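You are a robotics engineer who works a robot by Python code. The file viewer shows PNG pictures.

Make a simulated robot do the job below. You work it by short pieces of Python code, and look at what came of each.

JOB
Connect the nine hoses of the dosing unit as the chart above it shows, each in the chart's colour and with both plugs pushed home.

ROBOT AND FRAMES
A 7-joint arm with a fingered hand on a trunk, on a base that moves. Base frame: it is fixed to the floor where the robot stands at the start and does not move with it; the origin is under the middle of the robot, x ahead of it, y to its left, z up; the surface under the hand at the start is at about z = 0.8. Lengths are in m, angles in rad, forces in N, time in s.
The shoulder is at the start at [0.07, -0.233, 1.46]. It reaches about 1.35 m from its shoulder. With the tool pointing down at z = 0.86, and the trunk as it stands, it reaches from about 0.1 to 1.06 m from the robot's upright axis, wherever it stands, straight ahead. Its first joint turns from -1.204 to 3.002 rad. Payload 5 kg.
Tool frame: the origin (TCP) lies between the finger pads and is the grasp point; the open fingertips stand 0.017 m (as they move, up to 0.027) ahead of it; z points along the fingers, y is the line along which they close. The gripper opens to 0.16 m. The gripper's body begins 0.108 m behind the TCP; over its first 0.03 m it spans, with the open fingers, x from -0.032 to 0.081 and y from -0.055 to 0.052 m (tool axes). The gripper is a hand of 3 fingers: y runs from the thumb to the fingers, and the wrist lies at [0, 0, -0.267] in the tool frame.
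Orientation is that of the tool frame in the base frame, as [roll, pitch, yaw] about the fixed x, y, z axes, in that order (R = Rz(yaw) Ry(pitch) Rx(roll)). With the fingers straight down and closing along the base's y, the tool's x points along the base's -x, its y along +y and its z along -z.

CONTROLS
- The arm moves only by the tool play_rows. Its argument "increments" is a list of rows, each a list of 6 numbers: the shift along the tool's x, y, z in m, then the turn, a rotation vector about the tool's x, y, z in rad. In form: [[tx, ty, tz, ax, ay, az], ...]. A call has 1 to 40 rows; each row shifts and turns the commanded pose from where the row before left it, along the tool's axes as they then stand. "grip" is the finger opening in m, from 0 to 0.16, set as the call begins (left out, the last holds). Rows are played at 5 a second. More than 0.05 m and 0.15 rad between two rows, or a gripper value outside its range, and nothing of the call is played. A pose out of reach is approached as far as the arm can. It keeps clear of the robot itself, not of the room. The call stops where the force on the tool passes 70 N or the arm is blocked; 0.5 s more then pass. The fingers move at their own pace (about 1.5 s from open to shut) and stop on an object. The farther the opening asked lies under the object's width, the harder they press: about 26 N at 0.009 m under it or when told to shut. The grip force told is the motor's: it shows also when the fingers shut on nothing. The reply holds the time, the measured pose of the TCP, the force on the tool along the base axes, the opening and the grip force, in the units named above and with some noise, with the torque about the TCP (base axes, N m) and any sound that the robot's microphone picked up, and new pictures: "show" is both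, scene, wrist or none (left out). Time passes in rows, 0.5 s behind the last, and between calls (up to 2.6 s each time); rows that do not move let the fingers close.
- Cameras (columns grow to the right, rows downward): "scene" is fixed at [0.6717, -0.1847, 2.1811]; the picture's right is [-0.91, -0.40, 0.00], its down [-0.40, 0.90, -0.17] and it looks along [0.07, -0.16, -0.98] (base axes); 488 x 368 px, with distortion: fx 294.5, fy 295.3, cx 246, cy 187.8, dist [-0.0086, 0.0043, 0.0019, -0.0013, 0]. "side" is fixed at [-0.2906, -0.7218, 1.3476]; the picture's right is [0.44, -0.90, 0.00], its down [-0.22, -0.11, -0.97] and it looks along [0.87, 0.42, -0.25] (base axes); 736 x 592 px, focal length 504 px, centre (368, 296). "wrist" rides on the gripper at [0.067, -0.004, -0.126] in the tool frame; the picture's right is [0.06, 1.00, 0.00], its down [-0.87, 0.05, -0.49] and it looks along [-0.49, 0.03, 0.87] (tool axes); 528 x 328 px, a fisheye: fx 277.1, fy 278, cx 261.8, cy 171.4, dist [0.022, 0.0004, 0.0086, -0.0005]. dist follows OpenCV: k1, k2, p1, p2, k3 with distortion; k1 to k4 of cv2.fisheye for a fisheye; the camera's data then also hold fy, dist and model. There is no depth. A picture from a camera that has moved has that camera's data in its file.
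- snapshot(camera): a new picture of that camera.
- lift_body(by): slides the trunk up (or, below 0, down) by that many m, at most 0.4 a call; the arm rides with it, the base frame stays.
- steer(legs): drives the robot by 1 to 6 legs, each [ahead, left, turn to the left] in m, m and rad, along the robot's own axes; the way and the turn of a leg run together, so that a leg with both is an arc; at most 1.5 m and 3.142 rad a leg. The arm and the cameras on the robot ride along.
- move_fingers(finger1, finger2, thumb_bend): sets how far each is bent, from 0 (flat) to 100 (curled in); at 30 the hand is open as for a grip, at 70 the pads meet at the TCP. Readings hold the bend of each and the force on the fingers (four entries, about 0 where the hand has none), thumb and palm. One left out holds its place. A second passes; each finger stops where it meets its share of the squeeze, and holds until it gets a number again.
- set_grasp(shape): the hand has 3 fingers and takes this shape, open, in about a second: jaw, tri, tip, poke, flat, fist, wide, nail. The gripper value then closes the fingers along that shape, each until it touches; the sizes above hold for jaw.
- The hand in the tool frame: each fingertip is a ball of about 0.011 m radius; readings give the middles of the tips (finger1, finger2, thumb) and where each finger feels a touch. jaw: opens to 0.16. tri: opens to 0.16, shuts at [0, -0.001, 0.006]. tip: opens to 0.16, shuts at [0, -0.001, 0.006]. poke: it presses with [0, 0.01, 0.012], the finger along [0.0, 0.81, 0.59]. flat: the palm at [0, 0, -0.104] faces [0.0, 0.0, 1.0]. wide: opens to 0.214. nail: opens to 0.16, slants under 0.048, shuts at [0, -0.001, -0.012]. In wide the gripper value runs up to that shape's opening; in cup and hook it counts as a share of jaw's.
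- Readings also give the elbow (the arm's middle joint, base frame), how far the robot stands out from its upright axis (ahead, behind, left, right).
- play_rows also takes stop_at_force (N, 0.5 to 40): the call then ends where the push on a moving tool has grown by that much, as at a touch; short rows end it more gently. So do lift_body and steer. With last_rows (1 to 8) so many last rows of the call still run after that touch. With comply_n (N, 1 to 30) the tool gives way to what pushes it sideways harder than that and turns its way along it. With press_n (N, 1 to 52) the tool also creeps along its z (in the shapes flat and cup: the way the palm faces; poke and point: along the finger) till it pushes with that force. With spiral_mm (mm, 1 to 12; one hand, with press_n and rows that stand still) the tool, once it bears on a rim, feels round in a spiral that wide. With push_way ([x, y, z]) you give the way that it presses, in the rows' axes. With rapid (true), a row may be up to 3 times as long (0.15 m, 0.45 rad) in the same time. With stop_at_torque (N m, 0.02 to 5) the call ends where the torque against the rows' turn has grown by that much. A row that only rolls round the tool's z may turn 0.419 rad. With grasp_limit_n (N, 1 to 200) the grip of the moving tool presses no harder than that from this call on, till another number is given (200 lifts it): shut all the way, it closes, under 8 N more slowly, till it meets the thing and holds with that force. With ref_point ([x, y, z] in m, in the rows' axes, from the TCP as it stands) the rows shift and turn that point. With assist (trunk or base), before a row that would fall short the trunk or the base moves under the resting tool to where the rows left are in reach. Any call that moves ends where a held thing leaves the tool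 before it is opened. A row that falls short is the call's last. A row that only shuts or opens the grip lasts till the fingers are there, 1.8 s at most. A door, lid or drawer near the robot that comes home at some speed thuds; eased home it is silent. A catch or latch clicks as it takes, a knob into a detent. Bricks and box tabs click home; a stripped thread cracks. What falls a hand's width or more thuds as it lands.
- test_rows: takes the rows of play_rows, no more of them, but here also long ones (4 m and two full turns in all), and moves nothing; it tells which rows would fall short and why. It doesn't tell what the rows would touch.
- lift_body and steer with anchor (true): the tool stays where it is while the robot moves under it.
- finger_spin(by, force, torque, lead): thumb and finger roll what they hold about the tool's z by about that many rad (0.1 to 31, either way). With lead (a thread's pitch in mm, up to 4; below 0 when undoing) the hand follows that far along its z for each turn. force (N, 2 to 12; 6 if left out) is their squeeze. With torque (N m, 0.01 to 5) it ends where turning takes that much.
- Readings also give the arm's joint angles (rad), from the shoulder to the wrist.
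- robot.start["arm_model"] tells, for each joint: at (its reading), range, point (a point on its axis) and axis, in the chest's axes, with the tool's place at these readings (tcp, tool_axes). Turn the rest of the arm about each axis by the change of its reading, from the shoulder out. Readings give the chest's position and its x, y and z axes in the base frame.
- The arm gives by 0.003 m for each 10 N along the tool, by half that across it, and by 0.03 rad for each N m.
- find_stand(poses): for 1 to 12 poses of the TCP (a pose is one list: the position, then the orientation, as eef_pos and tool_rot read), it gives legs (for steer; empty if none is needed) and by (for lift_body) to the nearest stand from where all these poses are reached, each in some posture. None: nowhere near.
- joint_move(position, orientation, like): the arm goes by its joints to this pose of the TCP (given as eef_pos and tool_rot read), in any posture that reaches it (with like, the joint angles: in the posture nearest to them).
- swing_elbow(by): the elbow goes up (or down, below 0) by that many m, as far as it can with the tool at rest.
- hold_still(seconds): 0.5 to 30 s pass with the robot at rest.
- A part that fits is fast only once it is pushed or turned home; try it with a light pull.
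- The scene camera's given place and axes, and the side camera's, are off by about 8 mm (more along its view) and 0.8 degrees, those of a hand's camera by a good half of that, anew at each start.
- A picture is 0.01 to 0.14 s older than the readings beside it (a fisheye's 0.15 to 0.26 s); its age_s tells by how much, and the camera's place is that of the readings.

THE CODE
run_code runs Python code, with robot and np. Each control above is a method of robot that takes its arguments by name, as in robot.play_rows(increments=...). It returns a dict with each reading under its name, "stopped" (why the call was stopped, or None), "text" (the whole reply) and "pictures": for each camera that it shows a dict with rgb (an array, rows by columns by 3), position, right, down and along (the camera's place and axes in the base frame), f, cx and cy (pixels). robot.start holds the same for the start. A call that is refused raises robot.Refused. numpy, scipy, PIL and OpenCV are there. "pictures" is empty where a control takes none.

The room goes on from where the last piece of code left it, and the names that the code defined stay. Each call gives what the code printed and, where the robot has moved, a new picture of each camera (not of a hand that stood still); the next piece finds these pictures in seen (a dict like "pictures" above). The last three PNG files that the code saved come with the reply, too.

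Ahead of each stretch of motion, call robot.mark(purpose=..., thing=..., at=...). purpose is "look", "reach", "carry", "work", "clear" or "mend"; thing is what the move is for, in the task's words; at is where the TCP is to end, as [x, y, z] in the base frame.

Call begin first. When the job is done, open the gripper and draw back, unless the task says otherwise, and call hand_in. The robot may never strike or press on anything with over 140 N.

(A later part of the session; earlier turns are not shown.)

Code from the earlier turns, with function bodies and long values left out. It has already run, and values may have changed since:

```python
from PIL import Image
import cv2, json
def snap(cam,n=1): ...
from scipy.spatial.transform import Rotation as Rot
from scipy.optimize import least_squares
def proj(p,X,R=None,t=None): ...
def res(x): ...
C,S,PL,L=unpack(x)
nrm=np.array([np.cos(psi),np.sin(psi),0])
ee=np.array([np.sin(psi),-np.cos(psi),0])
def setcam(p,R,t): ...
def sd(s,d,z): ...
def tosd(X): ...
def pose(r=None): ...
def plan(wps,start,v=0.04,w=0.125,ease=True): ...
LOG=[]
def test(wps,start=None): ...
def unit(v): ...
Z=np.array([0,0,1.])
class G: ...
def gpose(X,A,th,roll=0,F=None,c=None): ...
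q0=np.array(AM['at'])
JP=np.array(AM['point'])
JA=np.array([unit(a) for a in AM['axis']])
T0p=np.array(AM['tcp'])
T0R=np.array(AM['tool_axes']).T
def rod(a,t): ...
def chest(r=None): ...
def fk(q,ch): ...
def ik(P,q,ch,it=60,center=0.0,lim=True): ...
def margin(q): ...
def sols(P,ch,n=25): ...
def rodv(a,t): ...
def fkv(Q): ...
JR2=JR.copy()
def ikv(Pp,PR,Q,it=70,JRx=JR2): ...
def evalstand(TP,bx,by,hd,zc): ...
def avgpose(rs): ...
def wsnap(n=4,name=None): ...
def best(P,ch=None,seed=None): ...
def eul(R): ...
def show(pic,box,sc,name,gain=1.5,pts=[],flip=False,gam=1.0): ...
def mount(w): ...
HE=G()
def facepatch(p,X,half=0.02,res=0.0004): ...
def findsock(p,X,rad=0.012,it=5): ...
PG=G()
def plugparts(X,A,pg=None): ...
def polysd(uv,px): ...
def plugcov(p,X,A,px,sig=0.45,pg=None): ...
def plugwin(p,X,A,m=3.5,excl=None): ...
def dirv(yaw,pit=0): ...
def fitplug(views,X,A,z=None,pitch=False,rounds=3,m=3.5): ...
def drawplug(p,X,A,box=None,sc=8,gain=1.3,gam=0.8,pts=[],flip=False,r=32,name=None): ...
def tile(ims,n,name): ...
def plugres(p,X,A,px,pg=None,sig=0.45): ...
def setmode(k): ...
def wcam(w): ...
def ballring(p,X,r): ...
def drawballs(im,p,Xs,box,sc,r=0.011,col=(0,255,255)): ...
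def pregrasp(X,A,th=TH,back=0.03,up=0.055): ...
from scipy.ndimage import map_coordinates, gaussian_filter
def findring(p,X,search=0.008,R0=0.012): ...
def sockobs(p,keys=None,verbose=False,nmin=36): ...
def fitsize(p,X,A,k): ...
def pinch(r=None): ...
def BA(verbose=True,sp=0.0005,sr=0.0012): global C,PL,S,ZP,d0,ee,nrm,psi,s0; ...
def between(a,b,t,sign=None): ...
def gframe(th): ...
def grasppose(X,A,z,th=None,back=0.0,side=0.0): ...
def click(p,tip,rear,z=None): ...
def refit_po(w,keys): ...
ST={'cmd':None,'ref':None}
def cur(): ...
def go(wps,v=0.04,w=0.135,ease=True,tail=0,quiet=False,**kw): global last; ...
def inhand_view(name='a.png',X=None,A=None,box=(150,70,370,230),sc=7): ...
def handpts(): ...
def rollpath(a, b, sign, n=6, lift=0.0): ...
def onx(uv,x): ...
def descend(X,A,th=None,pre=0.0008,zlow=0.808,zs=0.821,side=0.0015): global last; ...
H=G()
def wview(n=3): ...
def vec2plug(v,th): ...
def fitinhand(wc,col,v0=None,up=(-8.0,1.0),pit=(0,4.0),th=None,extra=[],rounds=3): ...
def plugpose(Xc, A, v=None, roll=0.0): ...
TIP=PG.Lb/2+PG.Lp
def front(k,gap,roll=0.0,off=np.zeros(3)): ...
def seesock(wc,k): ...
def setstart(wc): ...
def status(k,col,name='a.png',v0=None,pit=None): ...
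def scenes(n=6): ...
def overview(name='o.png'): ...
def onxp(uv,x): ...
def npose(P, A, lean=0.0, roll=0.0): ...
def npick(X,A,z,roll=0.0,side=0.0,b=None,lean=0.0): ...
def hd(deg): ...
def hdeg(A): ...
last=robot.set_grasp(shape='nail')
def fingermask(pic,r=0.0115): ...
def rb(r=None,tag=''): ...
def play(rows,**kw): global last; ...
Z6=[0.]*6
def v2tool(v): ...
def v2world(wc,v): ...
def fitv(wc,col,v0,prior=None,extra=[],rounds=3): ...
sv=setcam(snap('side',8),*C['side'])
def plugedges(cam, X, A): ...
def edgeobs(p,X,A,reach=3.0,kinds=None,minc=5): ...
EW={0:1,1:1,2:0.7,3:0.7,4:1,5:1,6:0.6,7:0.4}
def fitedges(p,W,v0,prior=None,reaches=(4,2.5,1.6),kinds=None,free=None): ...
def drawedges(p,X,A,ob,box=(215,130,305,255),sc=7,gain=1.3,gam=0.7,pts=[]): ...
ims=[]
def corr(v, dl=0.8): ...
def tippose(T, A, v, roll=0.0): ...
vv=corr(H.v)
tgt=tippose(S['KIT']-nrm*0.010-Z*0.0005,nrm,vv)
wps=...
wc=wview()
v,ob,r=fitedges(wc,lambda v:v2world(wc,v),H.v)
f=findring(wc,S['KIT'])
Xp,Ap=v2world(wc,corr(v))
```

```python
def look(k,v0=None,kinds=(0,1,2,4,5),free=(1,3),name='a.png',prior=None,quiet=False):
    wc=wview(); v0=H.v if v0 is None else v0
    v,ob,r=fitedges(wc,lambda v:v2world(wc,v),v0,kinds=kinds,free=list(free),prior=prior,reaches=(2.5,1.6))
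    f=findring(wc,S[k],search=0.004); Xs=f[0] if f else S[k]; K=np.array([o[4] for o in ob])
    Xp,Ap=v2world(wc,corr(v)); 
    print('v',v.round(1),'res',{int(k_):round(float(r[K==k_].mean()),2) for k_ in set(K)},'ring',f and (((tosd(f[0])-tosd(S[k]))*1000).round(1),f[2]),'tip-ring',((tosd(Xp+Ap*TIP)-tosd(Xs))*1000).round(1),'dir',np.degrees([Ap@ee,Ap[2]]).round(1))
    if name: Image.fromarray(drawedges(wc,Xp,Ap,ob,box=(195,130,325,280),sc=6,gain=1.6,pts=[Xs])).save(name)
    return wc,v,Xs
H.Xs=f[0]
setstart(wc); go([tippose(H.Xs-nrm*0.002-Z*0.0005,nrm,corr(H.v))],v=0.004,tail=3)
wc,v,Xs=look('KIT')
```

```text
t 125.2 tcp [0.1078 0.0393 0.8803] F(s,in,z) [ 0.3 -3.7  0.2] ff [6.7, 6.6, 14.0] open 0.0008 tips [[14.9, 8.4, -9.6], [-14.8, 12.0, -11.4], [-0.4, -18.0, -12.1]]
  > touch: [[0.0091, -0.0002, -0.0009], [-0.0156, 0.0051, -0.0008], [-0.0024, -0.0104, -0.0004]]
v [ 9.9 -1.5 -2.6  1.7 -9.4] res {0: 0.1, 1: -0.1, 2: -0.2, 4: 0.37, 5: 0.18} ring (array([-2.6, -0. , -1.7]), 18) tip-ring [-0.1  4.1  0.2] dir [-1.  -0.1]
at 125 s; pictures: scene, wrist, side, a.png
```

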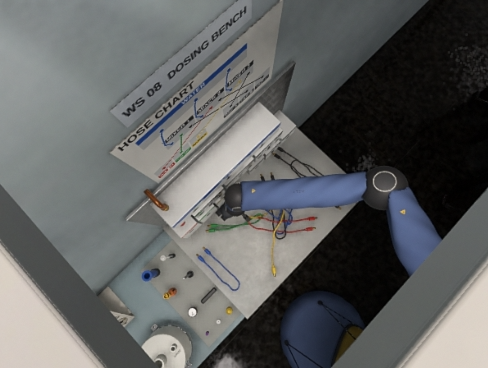

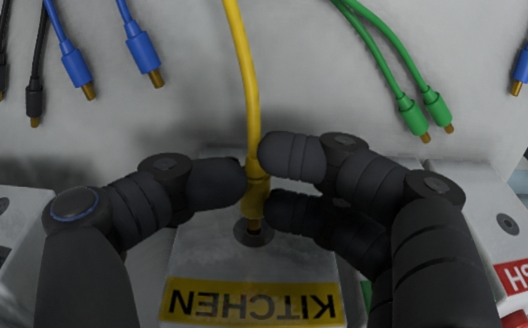

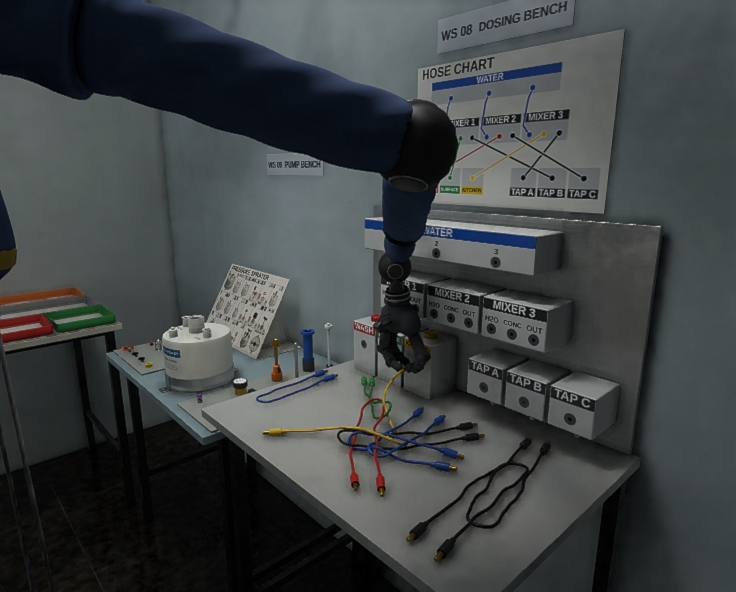

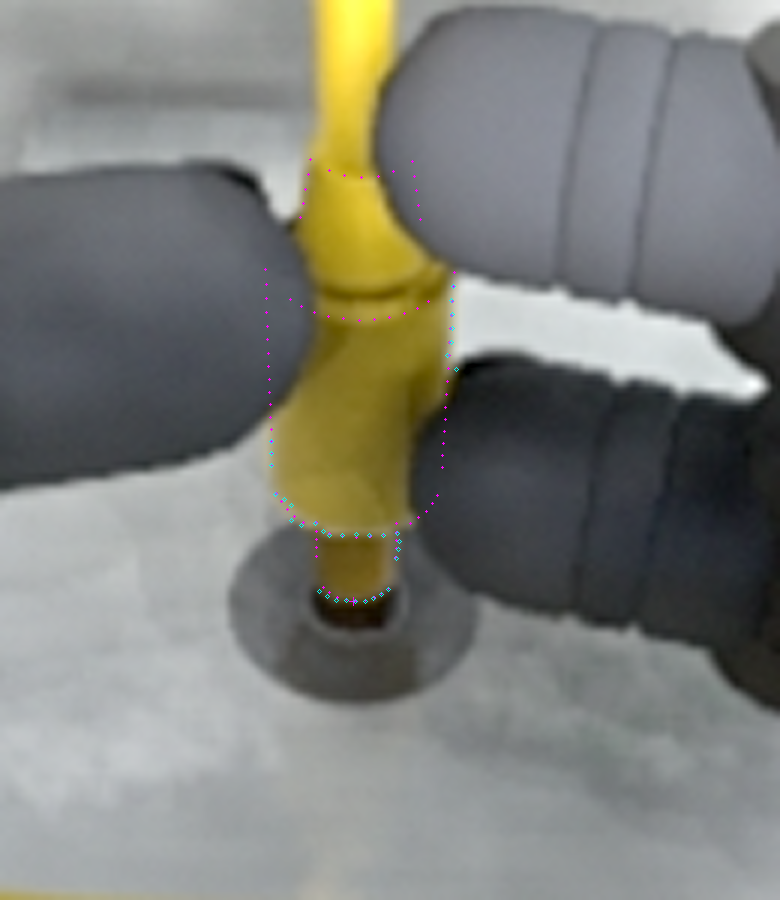

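```python
print(last['text'])
M=np.array(last['moment']); F=np.array(last['mean force']); print('M(s,in,z)',M@ee,M@nrm,M[2])
p,R=pose(); print('line of action, nearest point to TCP (tool mm)',(R.T@np.cross(F,M)/(F@F)*1000).round(1))
ws=[robot.snapshot(camera='wrist') for i in range(6)]
print(np.array([tosd(w['pictures']['wrist']['position']) for w in ws]).round(4)); print(ws[0].keys())
sv=setcam(snap('side',8),*C['side']); c=proj(sv,p+Z*0.12)[0]; show(sv,(c[0]-60,c[1]-90,c[0]+60,c[1]+75),7,'b.png',1.6,gam=0.7);
```

```text
time: 125.2
eef_pos: [0.7912, -0.2884, 0.8803]
tool_rot: [3.137, 0.162, 2.754]
wrist_force: [-4.3, 1.1, -0.3]
mean force: [-3.57, 1.05, 0.16]
moment: [-0.03, -0.01, -0.05]
opening: 0.0008
finger_force: 13.0
shape: nail
bend: [75.0, 73.0, 58.0]
finger forces: [6.7, 6.6, 0.0, 0.0, 14.0, 0.0]
fingertips: [[0.0149, 0.0084, -0.0096], [-0.0148, 0.012, -0.0114], [-0.0004, -0.018, -0.0121]]
touch: [[0.0091, -0.0002, -0.0009], [-0.0156, 0.0051, -0.0008], [-0.0024, -0.0104, -0.0004]]
joint angles: [1.185, 0.876, -1.583, 1.356, -1.094, -0.295, 0.81]
elbow: [0.3812, -0.4499, 1.3925]
joints allow a turn about the tool's z of: [2.443, -4.189]
trunk travel left (down, up): [-0.93, 0.01]
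robot x, y, heading: [-0.051, 0.1935, 0.0]
stands out: [0.889, 0.28, 0.28, 0.729]
chest position: [-0.044, 0.1823, 1.54]
chest axes: [[1.0, -0.0004, -0.0042], [0.0004, 1.0, 0.0051], [0.0042, -0.0051, 1.0]]
M(s,in,z) 0.020258965040421233 -0.02428115185675898 -0.05
line of action, nearest point to TCP (tool mm) [ -2.4 -13.6  -4.6]
[[0.1101 0.1269 0.9934]
 [0.1101 0.1269 0.9934]
 [0.1101 0.1269 0.9934]
 [0.1101 0.1269 0.9934]
 [0.1101 0.1269 0.9934]
 [0.1101 0.1269 0.9934]]
dict_keys(['stopped', 'text', 'taken', 'pictures'])
at 125 s; pictures: b.png
```

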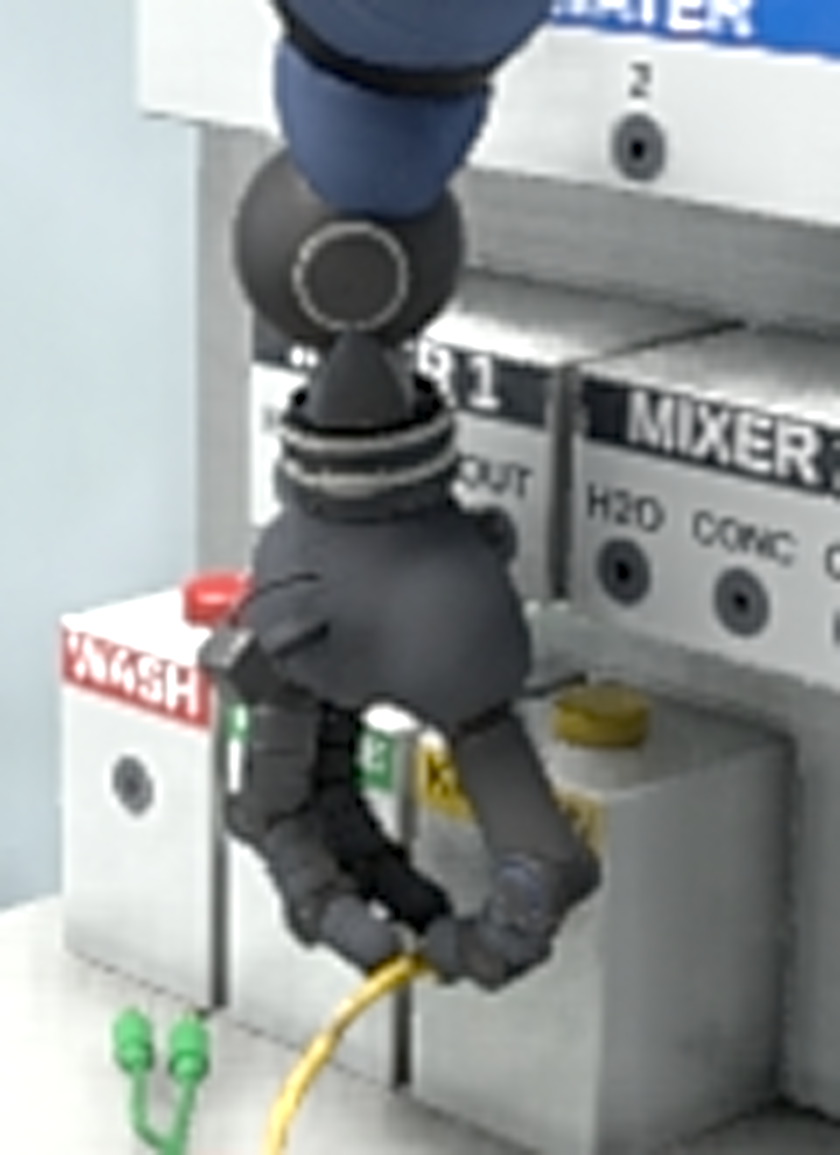

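```python
robot.mark(purpose='work',thing='first plug of the yellow hose into the KITCHEN socket',at=[float(v) for v in pose()[0]+nrm*0.012+Z*0.003])
def wrow(dv,R=None):
    R=pose()[1] if R is None else R; return list(R.T@np.array(dv))+[0,0,0]
play([wrow(-nrm*0.0017+Z*0.0005),wrow(Z*0.0025),wrow(nrm*0.0012),wrow(nrm*0.0012),wrow(nrm*0.0012),Z6,Z6],stop_at_force=3)
wc,v,Xs=look('KIT')
```

```text
t 127.0 tcp [0.1076 0.0388 0.8845] F(s,in,z) [-1.  -0.7 -0.4] ff [6.4, 6.9, 13.8] open 0.0008 tips [[14.9, 8.4, -9.6], [-14.8, 12.0, -11.4], [-0.4, -18.0, -12.1]]
  > touch: [[0.0093, -0.0002, -0.0003], [-0.0158, 0.0044, -0.0013], [-0.0027, -0.0095, -0.0026]]
  > stopped in row 6: the force on the tool changed by as much as was asked; the commanded pose now lies on the row's line, as far along as the tool got
v [ 9.9 -1.6 -2.6  1.6 -9.4] res {0: 0.17, 1: 0.46, 2: -0.12, 4: -0.4, 5: -0.52} ring (array([-1.4,  0. , -0.1]), 16) tip-ring [-0.4  2.6  3. ] dir [-1.   0.2]
at 127 s; pictures: scene, wrist, side, a.png
```

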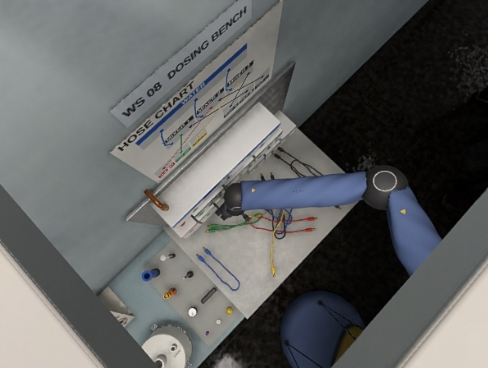

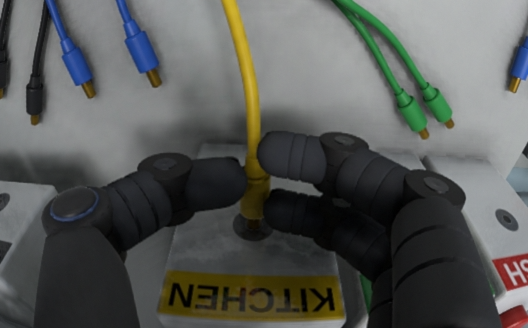

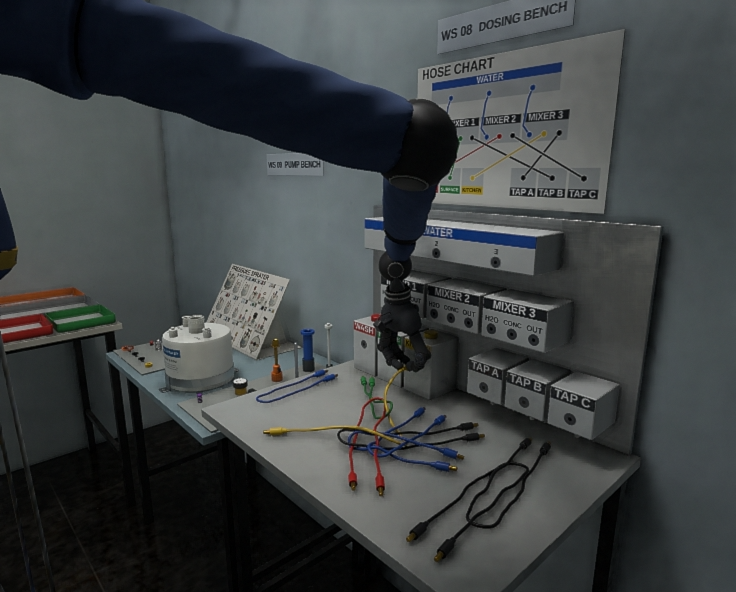

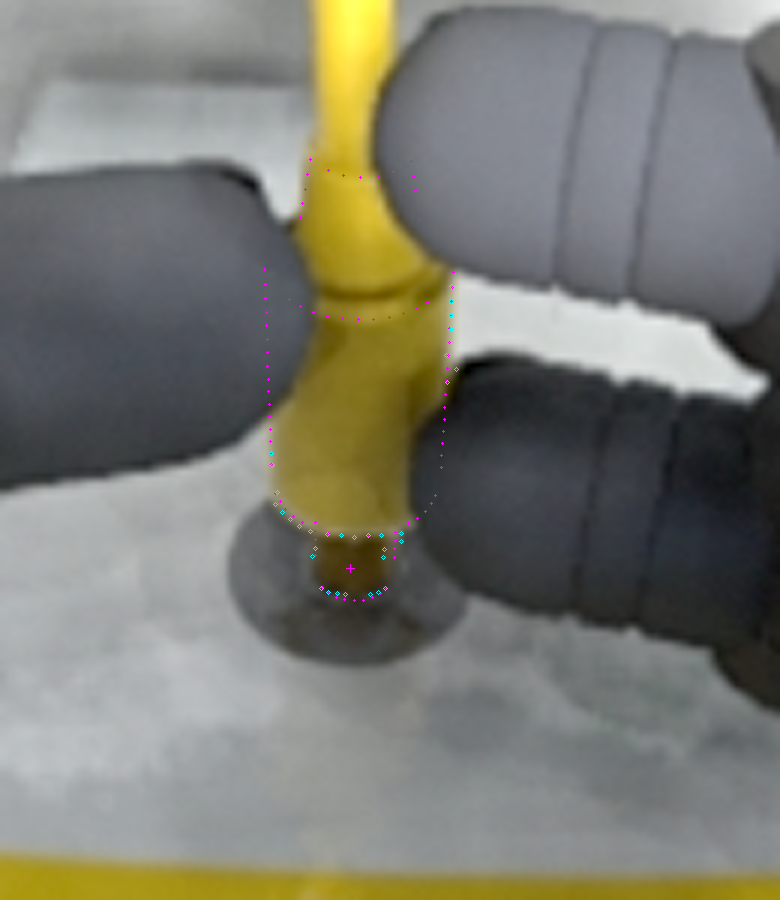

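```python
def pw(R=None): R=pose()[1] if R is None else R; return [float(v) for v in R.T@nrm]
play([Z6]*4,press_n=4,push_way=pw()); print(last['moment'])
wc,v,Xs=look('KIT')
```

```text
t 128.2 tcp [0.109  0.0355 0.8837] F(s,in,z) [-0.4 -1.2 -0.1] ff [6.4, 7.1, 14.0] open 0.0008 tips [[15.2, 7.5, -9.8], [-14.8, 12.0, -11.4], [-0.4, -18.0, -12.1]]
  > touch: [[0.0092, 0.0002, -0.0013], [-0.0163, 0.0054, -0.0014], [-0.003, -0.0105, -0.0019]]
[0.01, -0.03, 0.0]
v [ 9.9 -1.6 -2.6  0.6 -9.4] res {0: 0.39, 1: 0.05, 2: -0.07, 4: -0.14, 5: -1.14} ring (array([-1. , -0. ,  0.9]), 14) tip-ring [ 0.5 -1.2  1.9] dir [0.1 0.1]
at 128 s; pictures: scene, wrist, side, a.png
```

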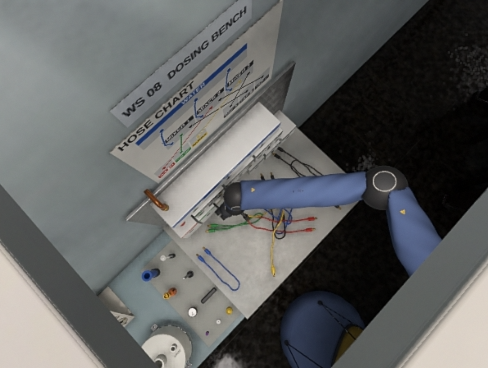

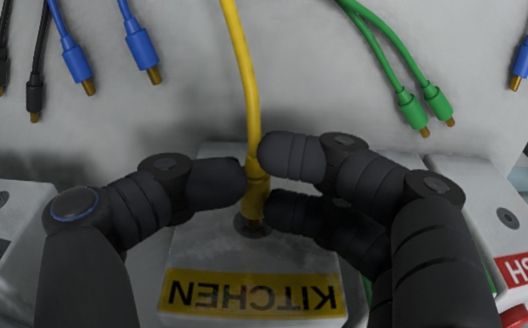

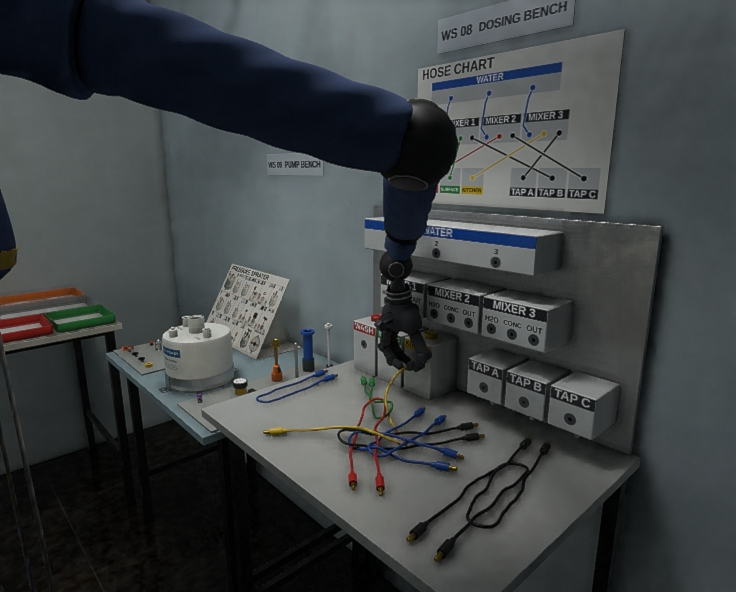

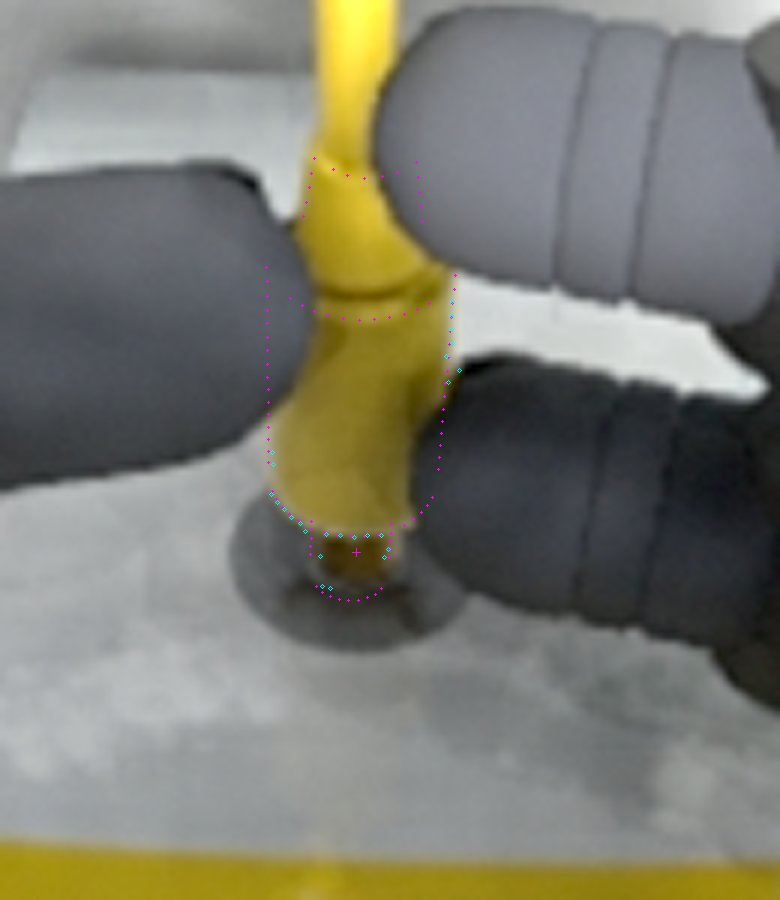

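```python
play([Z6]*8,press_n=6,push_way=pw()); print(last['moment'],last['wrist_force'])
wc,v,Xs=look('KIT')
```

```text
t 130.1 tcp [0.1081 0.0359 0.8834] F(s,in,z) [-0.3 -4.2  0.5] ff [6.5, 7.7, 14.4] open 0.0008 tips [[15.2, 7.5, -9.8], [-14.8, 12.0, -11.4], [-0.4, -18.0, -12.1]]
  > touch: [[0.0096, -0.0001, -0.0009], [-0.0153, 0.0055, -0.0011], [-0.0032, -0.0104, -0.0018]]
[0.03, -0.05, 0.03] [-4.5, 1.3, 0.4]
v [ 9.9 -1.6 -2.6  2.4 -9.4] res {0: 0.16, 1: 0.83, 2: -0.08, 4: -0.62} ring (array([-0.8,  0. , -0.7]), 19) tip-ring [-0.5 -1.6  2.8] dir [-1.8 -0. ]
at 130 s; pictures: scene, wrist, side, a.png
```

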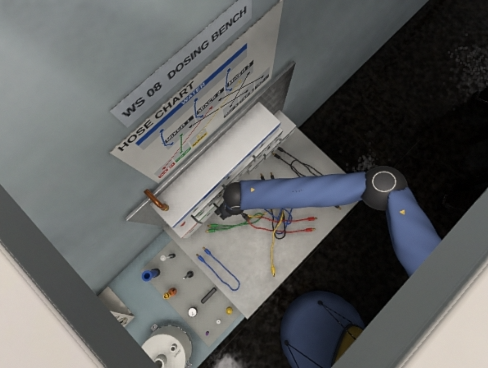

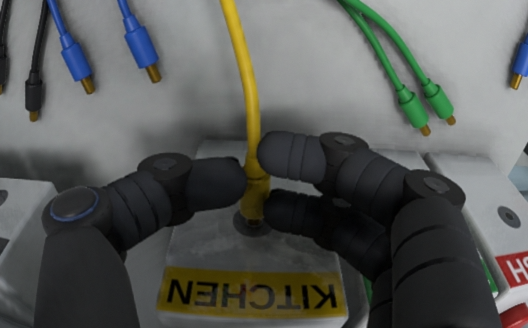

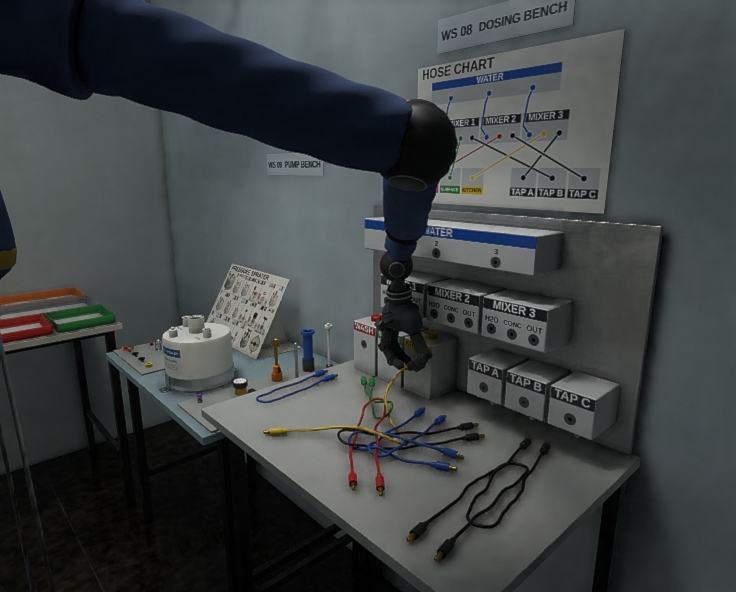

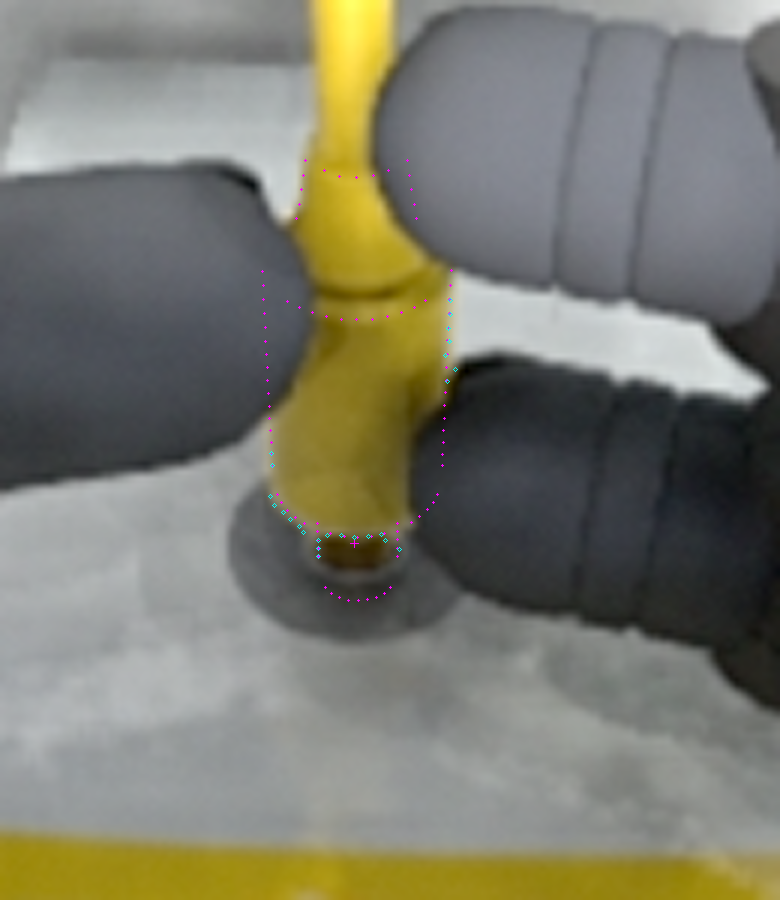

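```python
play([Z6]*7,press_n=11,push_way=pw(),grasp_limit_n=20); print(last['moment'],last['wrist_force'])
wc,v,Xs=look('KIT')
```

```text
t 131.8 tcp [0.1085 0.0306 0.8835] F(s,in,z) [ 0.3 -6.1  0.3] ff [9.2, 11.5, 20.6] open 0.0 tips [[15.2, 7.5, -9.8], [-14.8, 12.0, -11.4], [-0.4, -18.0, -12.1]]
  > touch: [[0.0085, -0.0007, -0.0011], [-0.0169, 0.0052, 0.0002], [-0.0024, -0.0112, -0.0009]]
[-0.02, -0.06, 0.0] [-8.2, 3.1, 0.9]
v [ 9.9 -1.9 -2.6  0.3 -9.4] res {0: 0.17, 1: -0.03, 2: -0.27, 4: 2.03, 5: 1.89} ring (array([-0.9, -0. , -1.4]), 16) tip-ring [ 0.8 -5.7  3.1] dir [ 0.3 -0.1]
at 132 s; pictures: scene, wrist, side, a.png
```

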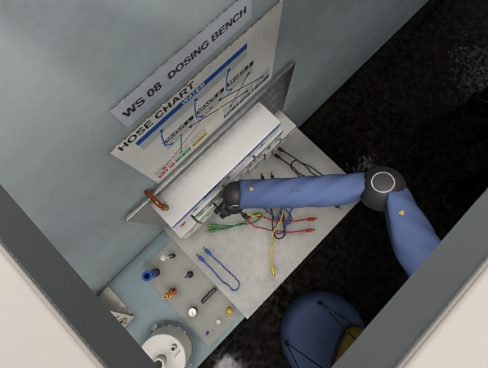

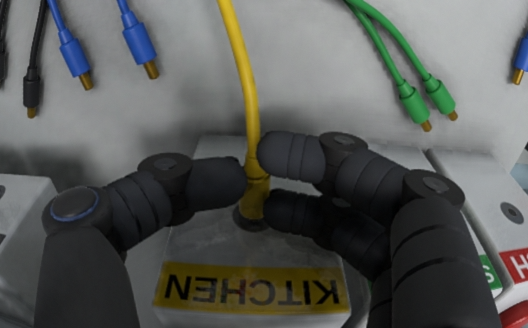

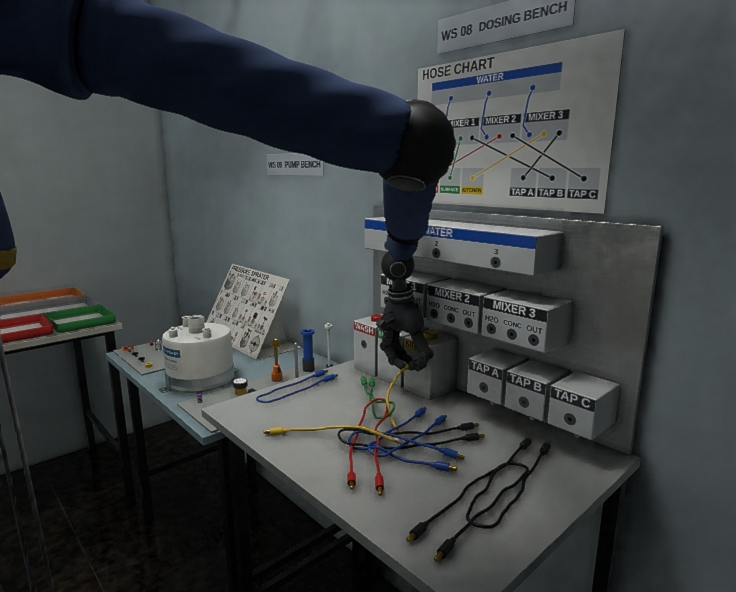

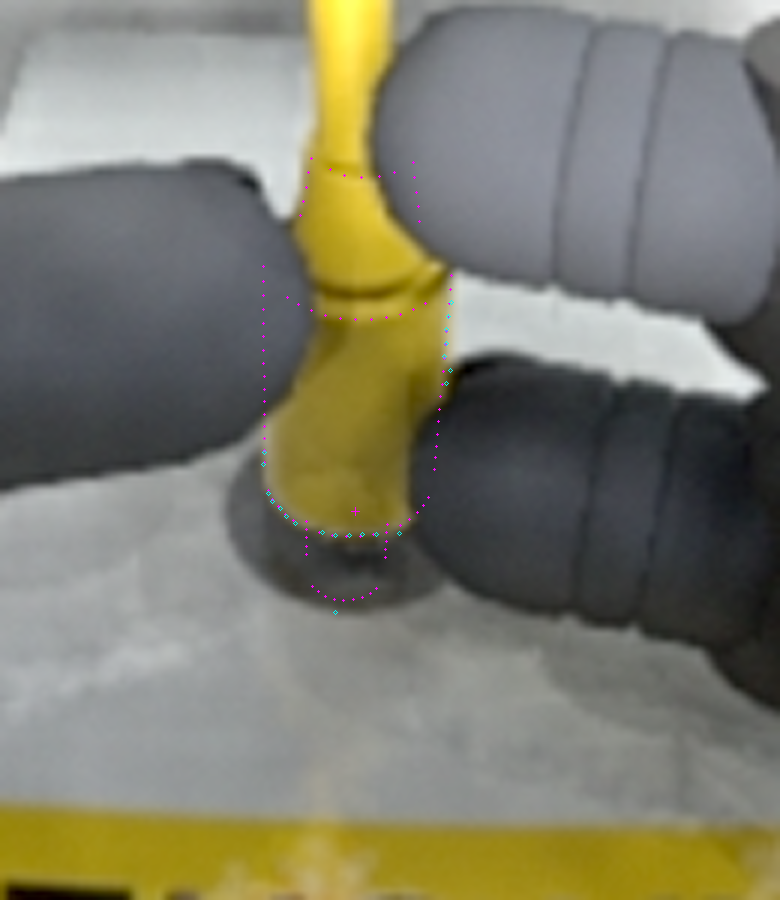

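```python
play([Z6]*8,press_n=14,push_way=pw()); print(last['moment'],last['wrist_force'])
wc,v,Xs=look('KIT',kinds=(0,1,2))
```

```text
t 133.7 tcp [0.1074 0.0279 0.8829] F(s,in,z) [ -0.2 -10.6   1.2] ff [9.1, 11.1, 20.8] open 0.0 tips [[15.2, 7.5, -9.8], [-14.8, 12.0, -11.4], [-0.4, -18.0, -12.1]]
  > touch: [[0.0097, 0.0009, -0.0003], [-0.016, 0.0054, -0.0014], [-0.0031, -0.0109, -0.0008]]
  > the forearm leant on something, up to 15 N
[0.0, -0.05, -0.03] [-7.5, 2.4, 1.1]
v [ 9.9 -2.  -2.6  0.4 -9.4] res {0: 0.11, 1: -0.04, 2: -0.17} ring None tip-ring [-0.4 -7.7  2.6] dir [ 0.1 -0.1]
at 134 s; pictures: scene, wrist, side, a.png
```

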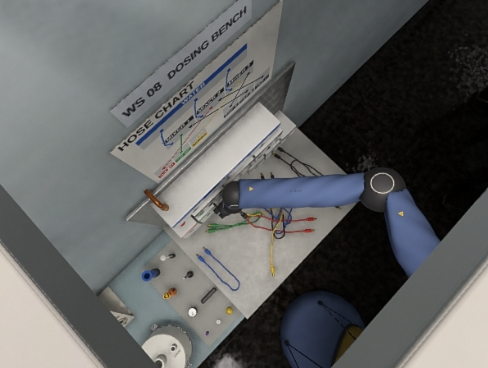

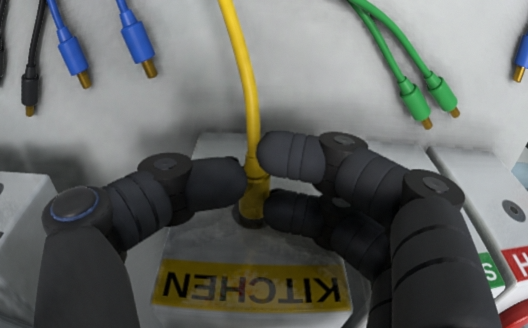

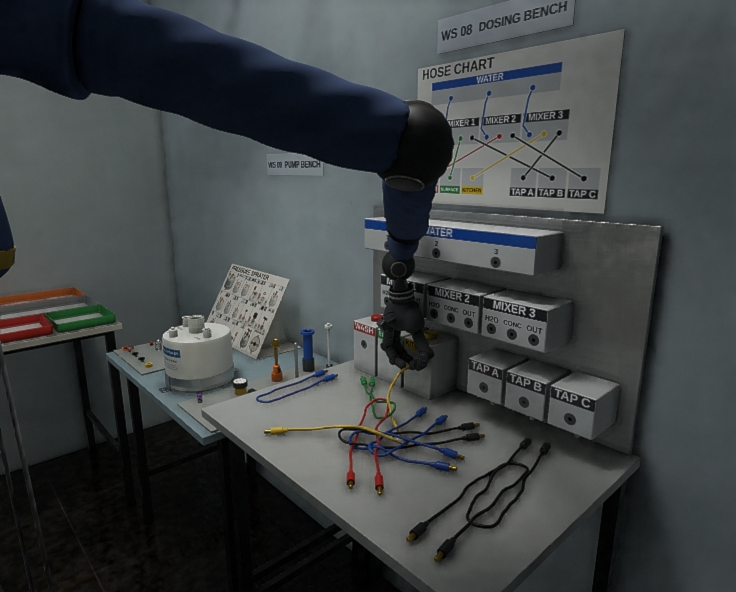

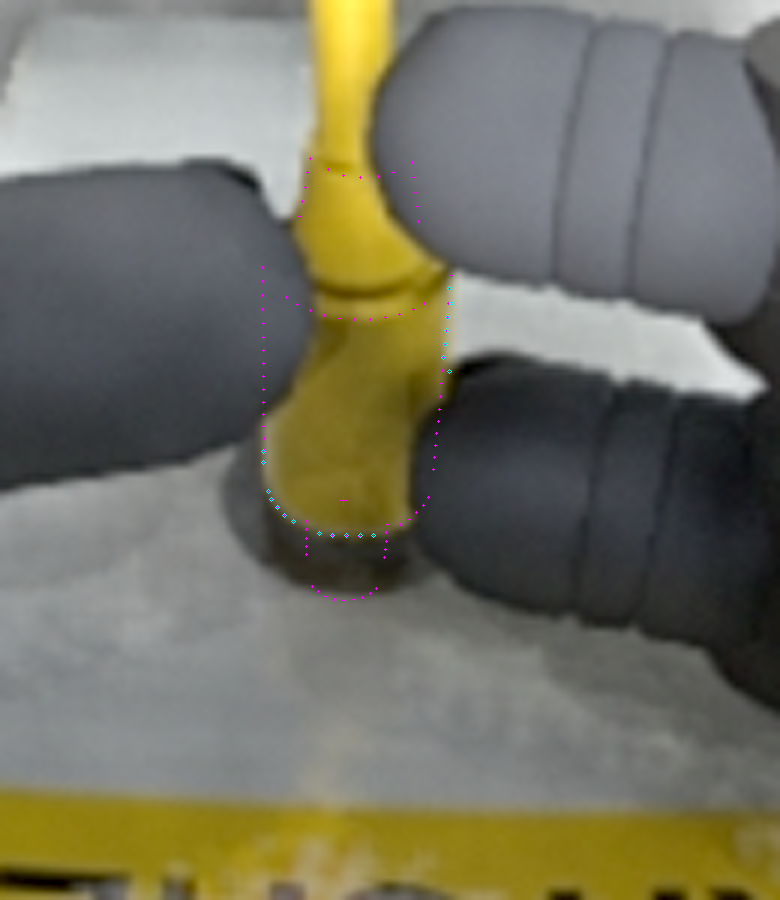

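```python
p,R=pose(); Wr=p+R@np.array([0,0,-0.267]); El=np.array(last['elbow']); print('wrist',tosd(Wr),'elbow',tosd(El),np.linalg.norm(El-Wr))
sv=setcam(snap('side',8),*C['side']); scv=setcam(snap('scene',12),*C['scene'])
pts=[Wr,p+R@np.array([0,0,-0.167]),p+R@np.array([0,0,-0.108]),S['W1'],S['W2'],S['W3']]+[sd(s,0,z) for s in(-0.06,0.40) for z in (1.15,1.22)]
c=proj(sv,Wr)[0]; show(sv,(c[0]-45,c[1]-70,c[0]+175,c[1]+100),6,'a.png',1.5,gam=0.7,pts=pts)
c=proj(scv,Wr)[0]; show(scv,(c[0]-65,c[1]-95,c[0]+75,c[1]+55),8,'b.png',1.0,gam=0.9,pts=pts);
print(robot.start['arm_model'])
```

```text
wrist [0.1081 0.0715 1.1463] elbow [0.4007 0.3583 1.3926] 0.4780032167391038
{'at': [-0.52517, 2.49861, 0.84264, 2.30104, -1.04336, 0.58137, 1.5118], 'range': [[-1.15192, 2.96706], [-0.40143, 2.56563], [-2.56563, 2.56563], [0.03491, 2.51327], [-1.46608, 1.46608], [-2.00713, 2.00713], [-3.00197, 3.00197]], 'point': [[0.0653, -0.1396, 0.0013], [0.0653, -0.2276, 0.0016], [0.1325, -0.3281, 0.1189], [0.3195, -0.5403, 0.3946], [0.4907, -0.1843, 0.2355], [0.5429, -0.1879, 0.1571], [0.5432, -0.1882, 0.1021]], 'axis': [[0.0, -1.0, 0.0039], [-0.8668, 0.0019, 0.4986], [0.399, -0.5969, 0.6961], [-0.448, 0.5354, 0.716], [0.831, -0.0461, 0.5544], [0.0595, 0.9982, -0.0063], [0.006, -0.0066, -1.0]], 'slides': [False, False, False, False, False, False, False], 'tcp': [0.5445, -0.1896, -0.1096], 'tool_axes': [[-1.0, 0.0006, -0.006], [0.0006, 1.0, -0.0066], [0.006, -0.0066, -1.0]]}
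at 134 s; pictures: a.png, b.png
```

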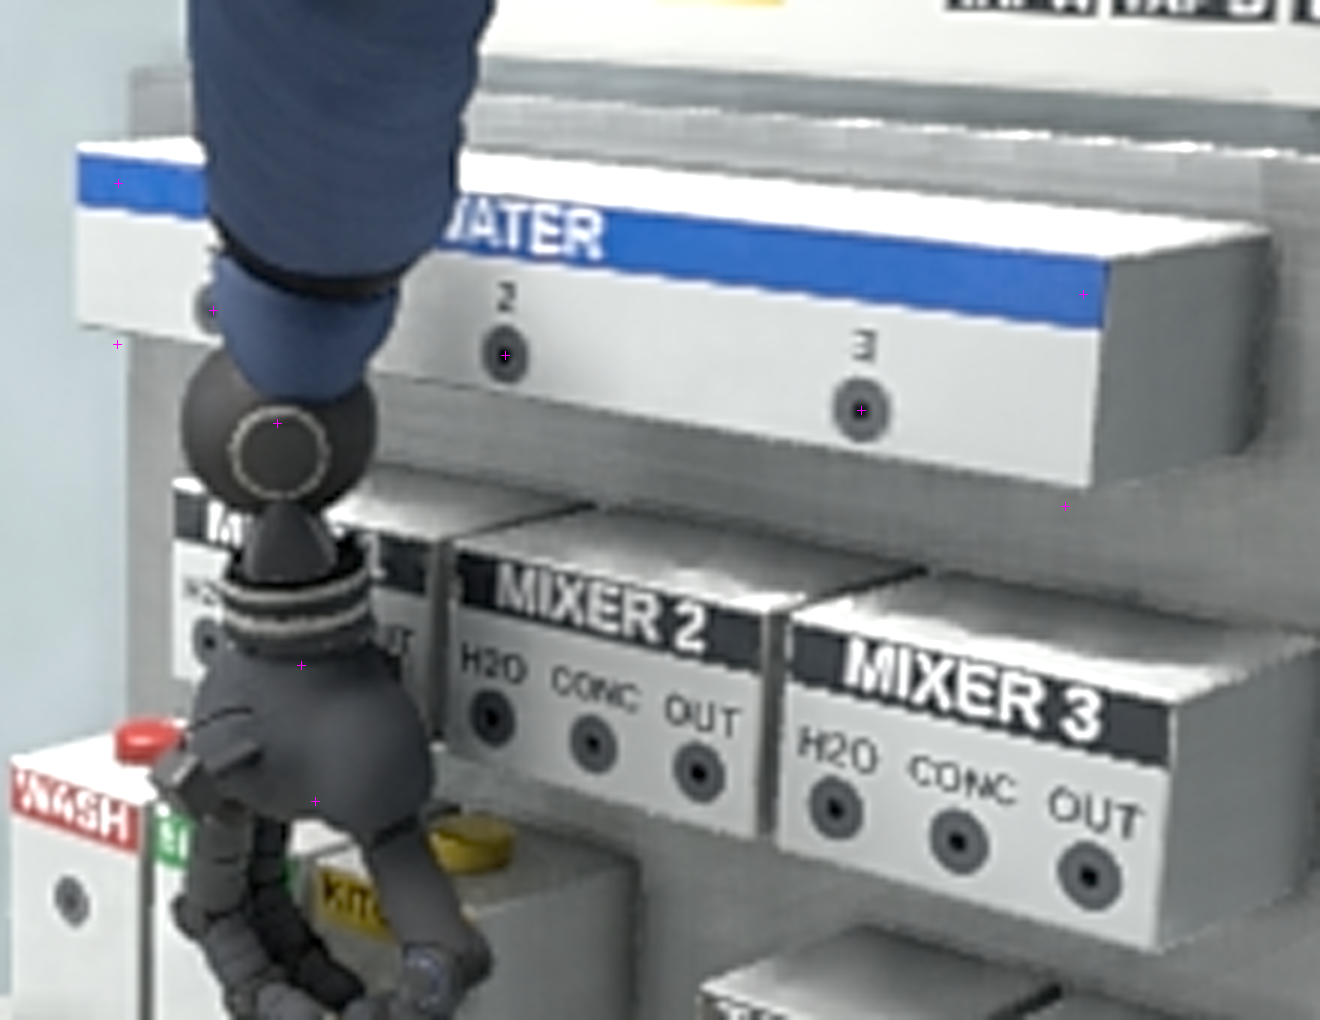

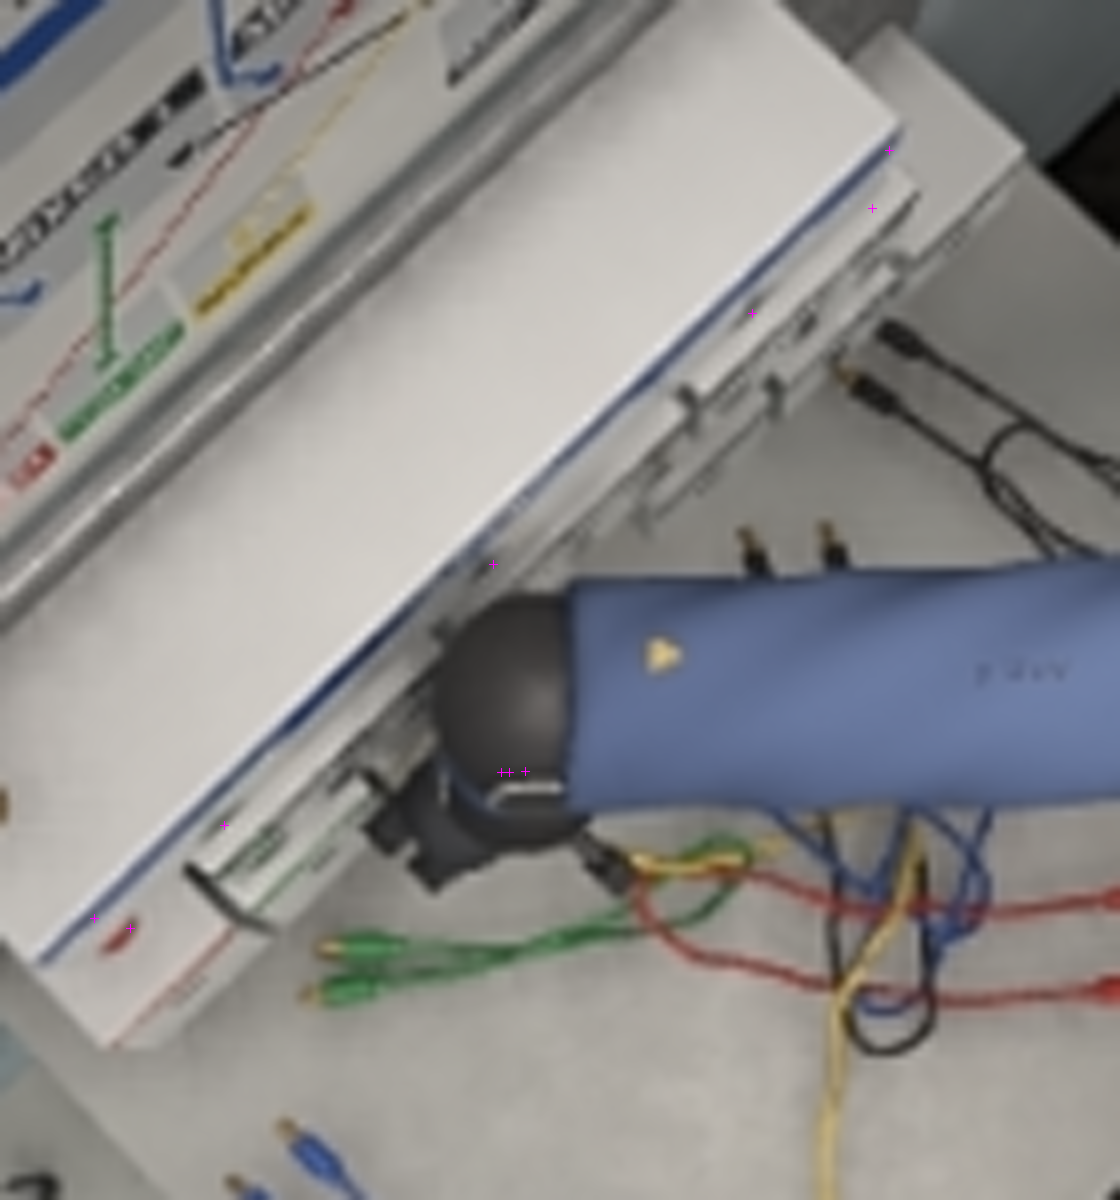

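```python
def joints(q,ch=None):
    ch=chest() if ch is None else ch
    Rm=np.eye(3); t=np.zeros(3); out=[]
    for i in range(7):
        out.append(Rm@JP[i]+t); Ri=Rot.from_rotvec(JA[i]*(q[i]-q0[i])).as_matrix()
        t=t+Rm@(JP[i]-Ri@JP[i]); Rm=Rm@Ri
    out.append(Rm@T0p+t)
    return np.array([ch[1]@o+ch[0] for o in out]),ch[1]@Rm@T0R
q=np.array(last['joint angles']); J,Rt_=joints(q); print(np.array([tosd(j) for j in J]))
def ik1(P,seed,ch=None,fix=None):
    def f(q):
        J,R_=joints(q,ch); return np.r_[(J[7]-P[0])*100,Rot.from_matrix(P[1].T@R_).as_rotvec()*30,(q-seed)*0.02,[] if fix is None else [(J[3][2]-fix)*100]]
    so=least_squares(f,np.clip(seed,JR2[:,0]+1e-3,JR2[:,1]-1e-3),bounds=(JR2[:,0],JR2[:,1])); return so.x,np.linalg.norm(so.fun[:6])
P_=(J[7],Rt_)
for dz in (-0.06,-0.03,0,0.03,0.06,0.09):
    q2,e=ik1(P_,q,fix=J[3][2]+dz); J2=joints(q2)[0]; print(dz,q2.round(2),round(e,3),'j5',tosd(J2[4]),'el',tosd(J2[3]))
```

```text
[[0.0792 0.8804 1.5406]
 [0.1611 0.8482 1.5406]
 [0.2427 0.7067 1.4997]
 [0.4004 0.3605 1.3933]
 [0.1241 0.0734 1.2431]
 [0.1054 0.0763 1.1508]
 [0.1053 0.0671 1.0965]
 [0.1052 0.0318 0.8878]]
-0.06 [ 1.    0.84 -1.22  1.29 -1.23 -0.43  0.68] 0.0 j5 [0.1365 0.0665 1.2392] el [0.4037 0.3845 1.3333]
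-0.03 [ 1.09  0.86 -1.4   1.3  -1.16 -0.36  0.73] 0.0 j5 [0.1301 0.0698 1.2415] el [0.4039 0.3723 1.3633]
0 [ 1.19  0.86 -1.58  1.31 -1.1  -0.28  0.78] 0.0 j5 [0.1241 0.0734 1.2431] el [0.4004 0.3605 1.3933]
0.03 [ 1.29  0.85 -1.76  1.33 -1.03 -0.21  0.84] 0.0 j5 [0.1187 0.0773 1.2441] el [0.3933 0.349  1.4233]
0.06 [ 1.39  0.83 -1.93  1.34 -0.95 -0.14  0.9 ] 0.0 j5 [0.1138 0.0815 1.2445] el [0.3821 0.338  1.4533]
0.09 [ 1.48  0.8  -2.11  1.36 -0.87 -0.08  0.97] 0.0 j5 [0.1096 0.086  1.2444] el [0.3666 0.3273 1.4833]
at 134 s; pictures: none, as the robot has not moved
```

```python
robot.mark(purpose='mend',thing='forearm off the WATER box',at=[float(v) for v in pose()[0]])
last=robot.swing_elbow(by=0.10); LOG.append(last); ST['cmd']=None; rb()
def j5(r=None):
    r=last if r is None else r; J,_=joints(np.array(r['joint angles']),chest(r)); return tosd(J[4]-J[7]+pose(r)[0])
print(np.round(last['joint angles'],2),j5())
wc,v,Xs=look('KIT',kinds=(0,1,2))
```

```text
t 135.3 tcp [0.1078 0.0255 0.8833] F(s,in,z) [-0.1 -7.2  0.5] ff [9.6, 10.8, 21.4] open 0.0001 tips [[15.2, 7.5, -9.8], [-14.8, 12.0, -11.4], [-0.4, -18.0, -12.1]]
  > touch: [[0.0084, 0.0, -0.0009], [-0.0149, 0.0044, -0.0005], [-0.0039, -0.0107, -0.0004]]
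  > the forearm leant on something, up to 18 N
  > heard: snap
[ 1.51  0.79 -2.17  1.36 -0.83 -0.06  1.  ] [0.1115 0.0815 1.2398]
v [ 9.9 -2.  -2.6  0.3 -9.4] res {0: 0.11, 1: -0.05, 2: -0.2} ring None tip-ring [ -0.9 -11.8   1.6] dir [ 0.4 -0. ]
at 135 s; pictures: scene, wrist, side, a.png
```

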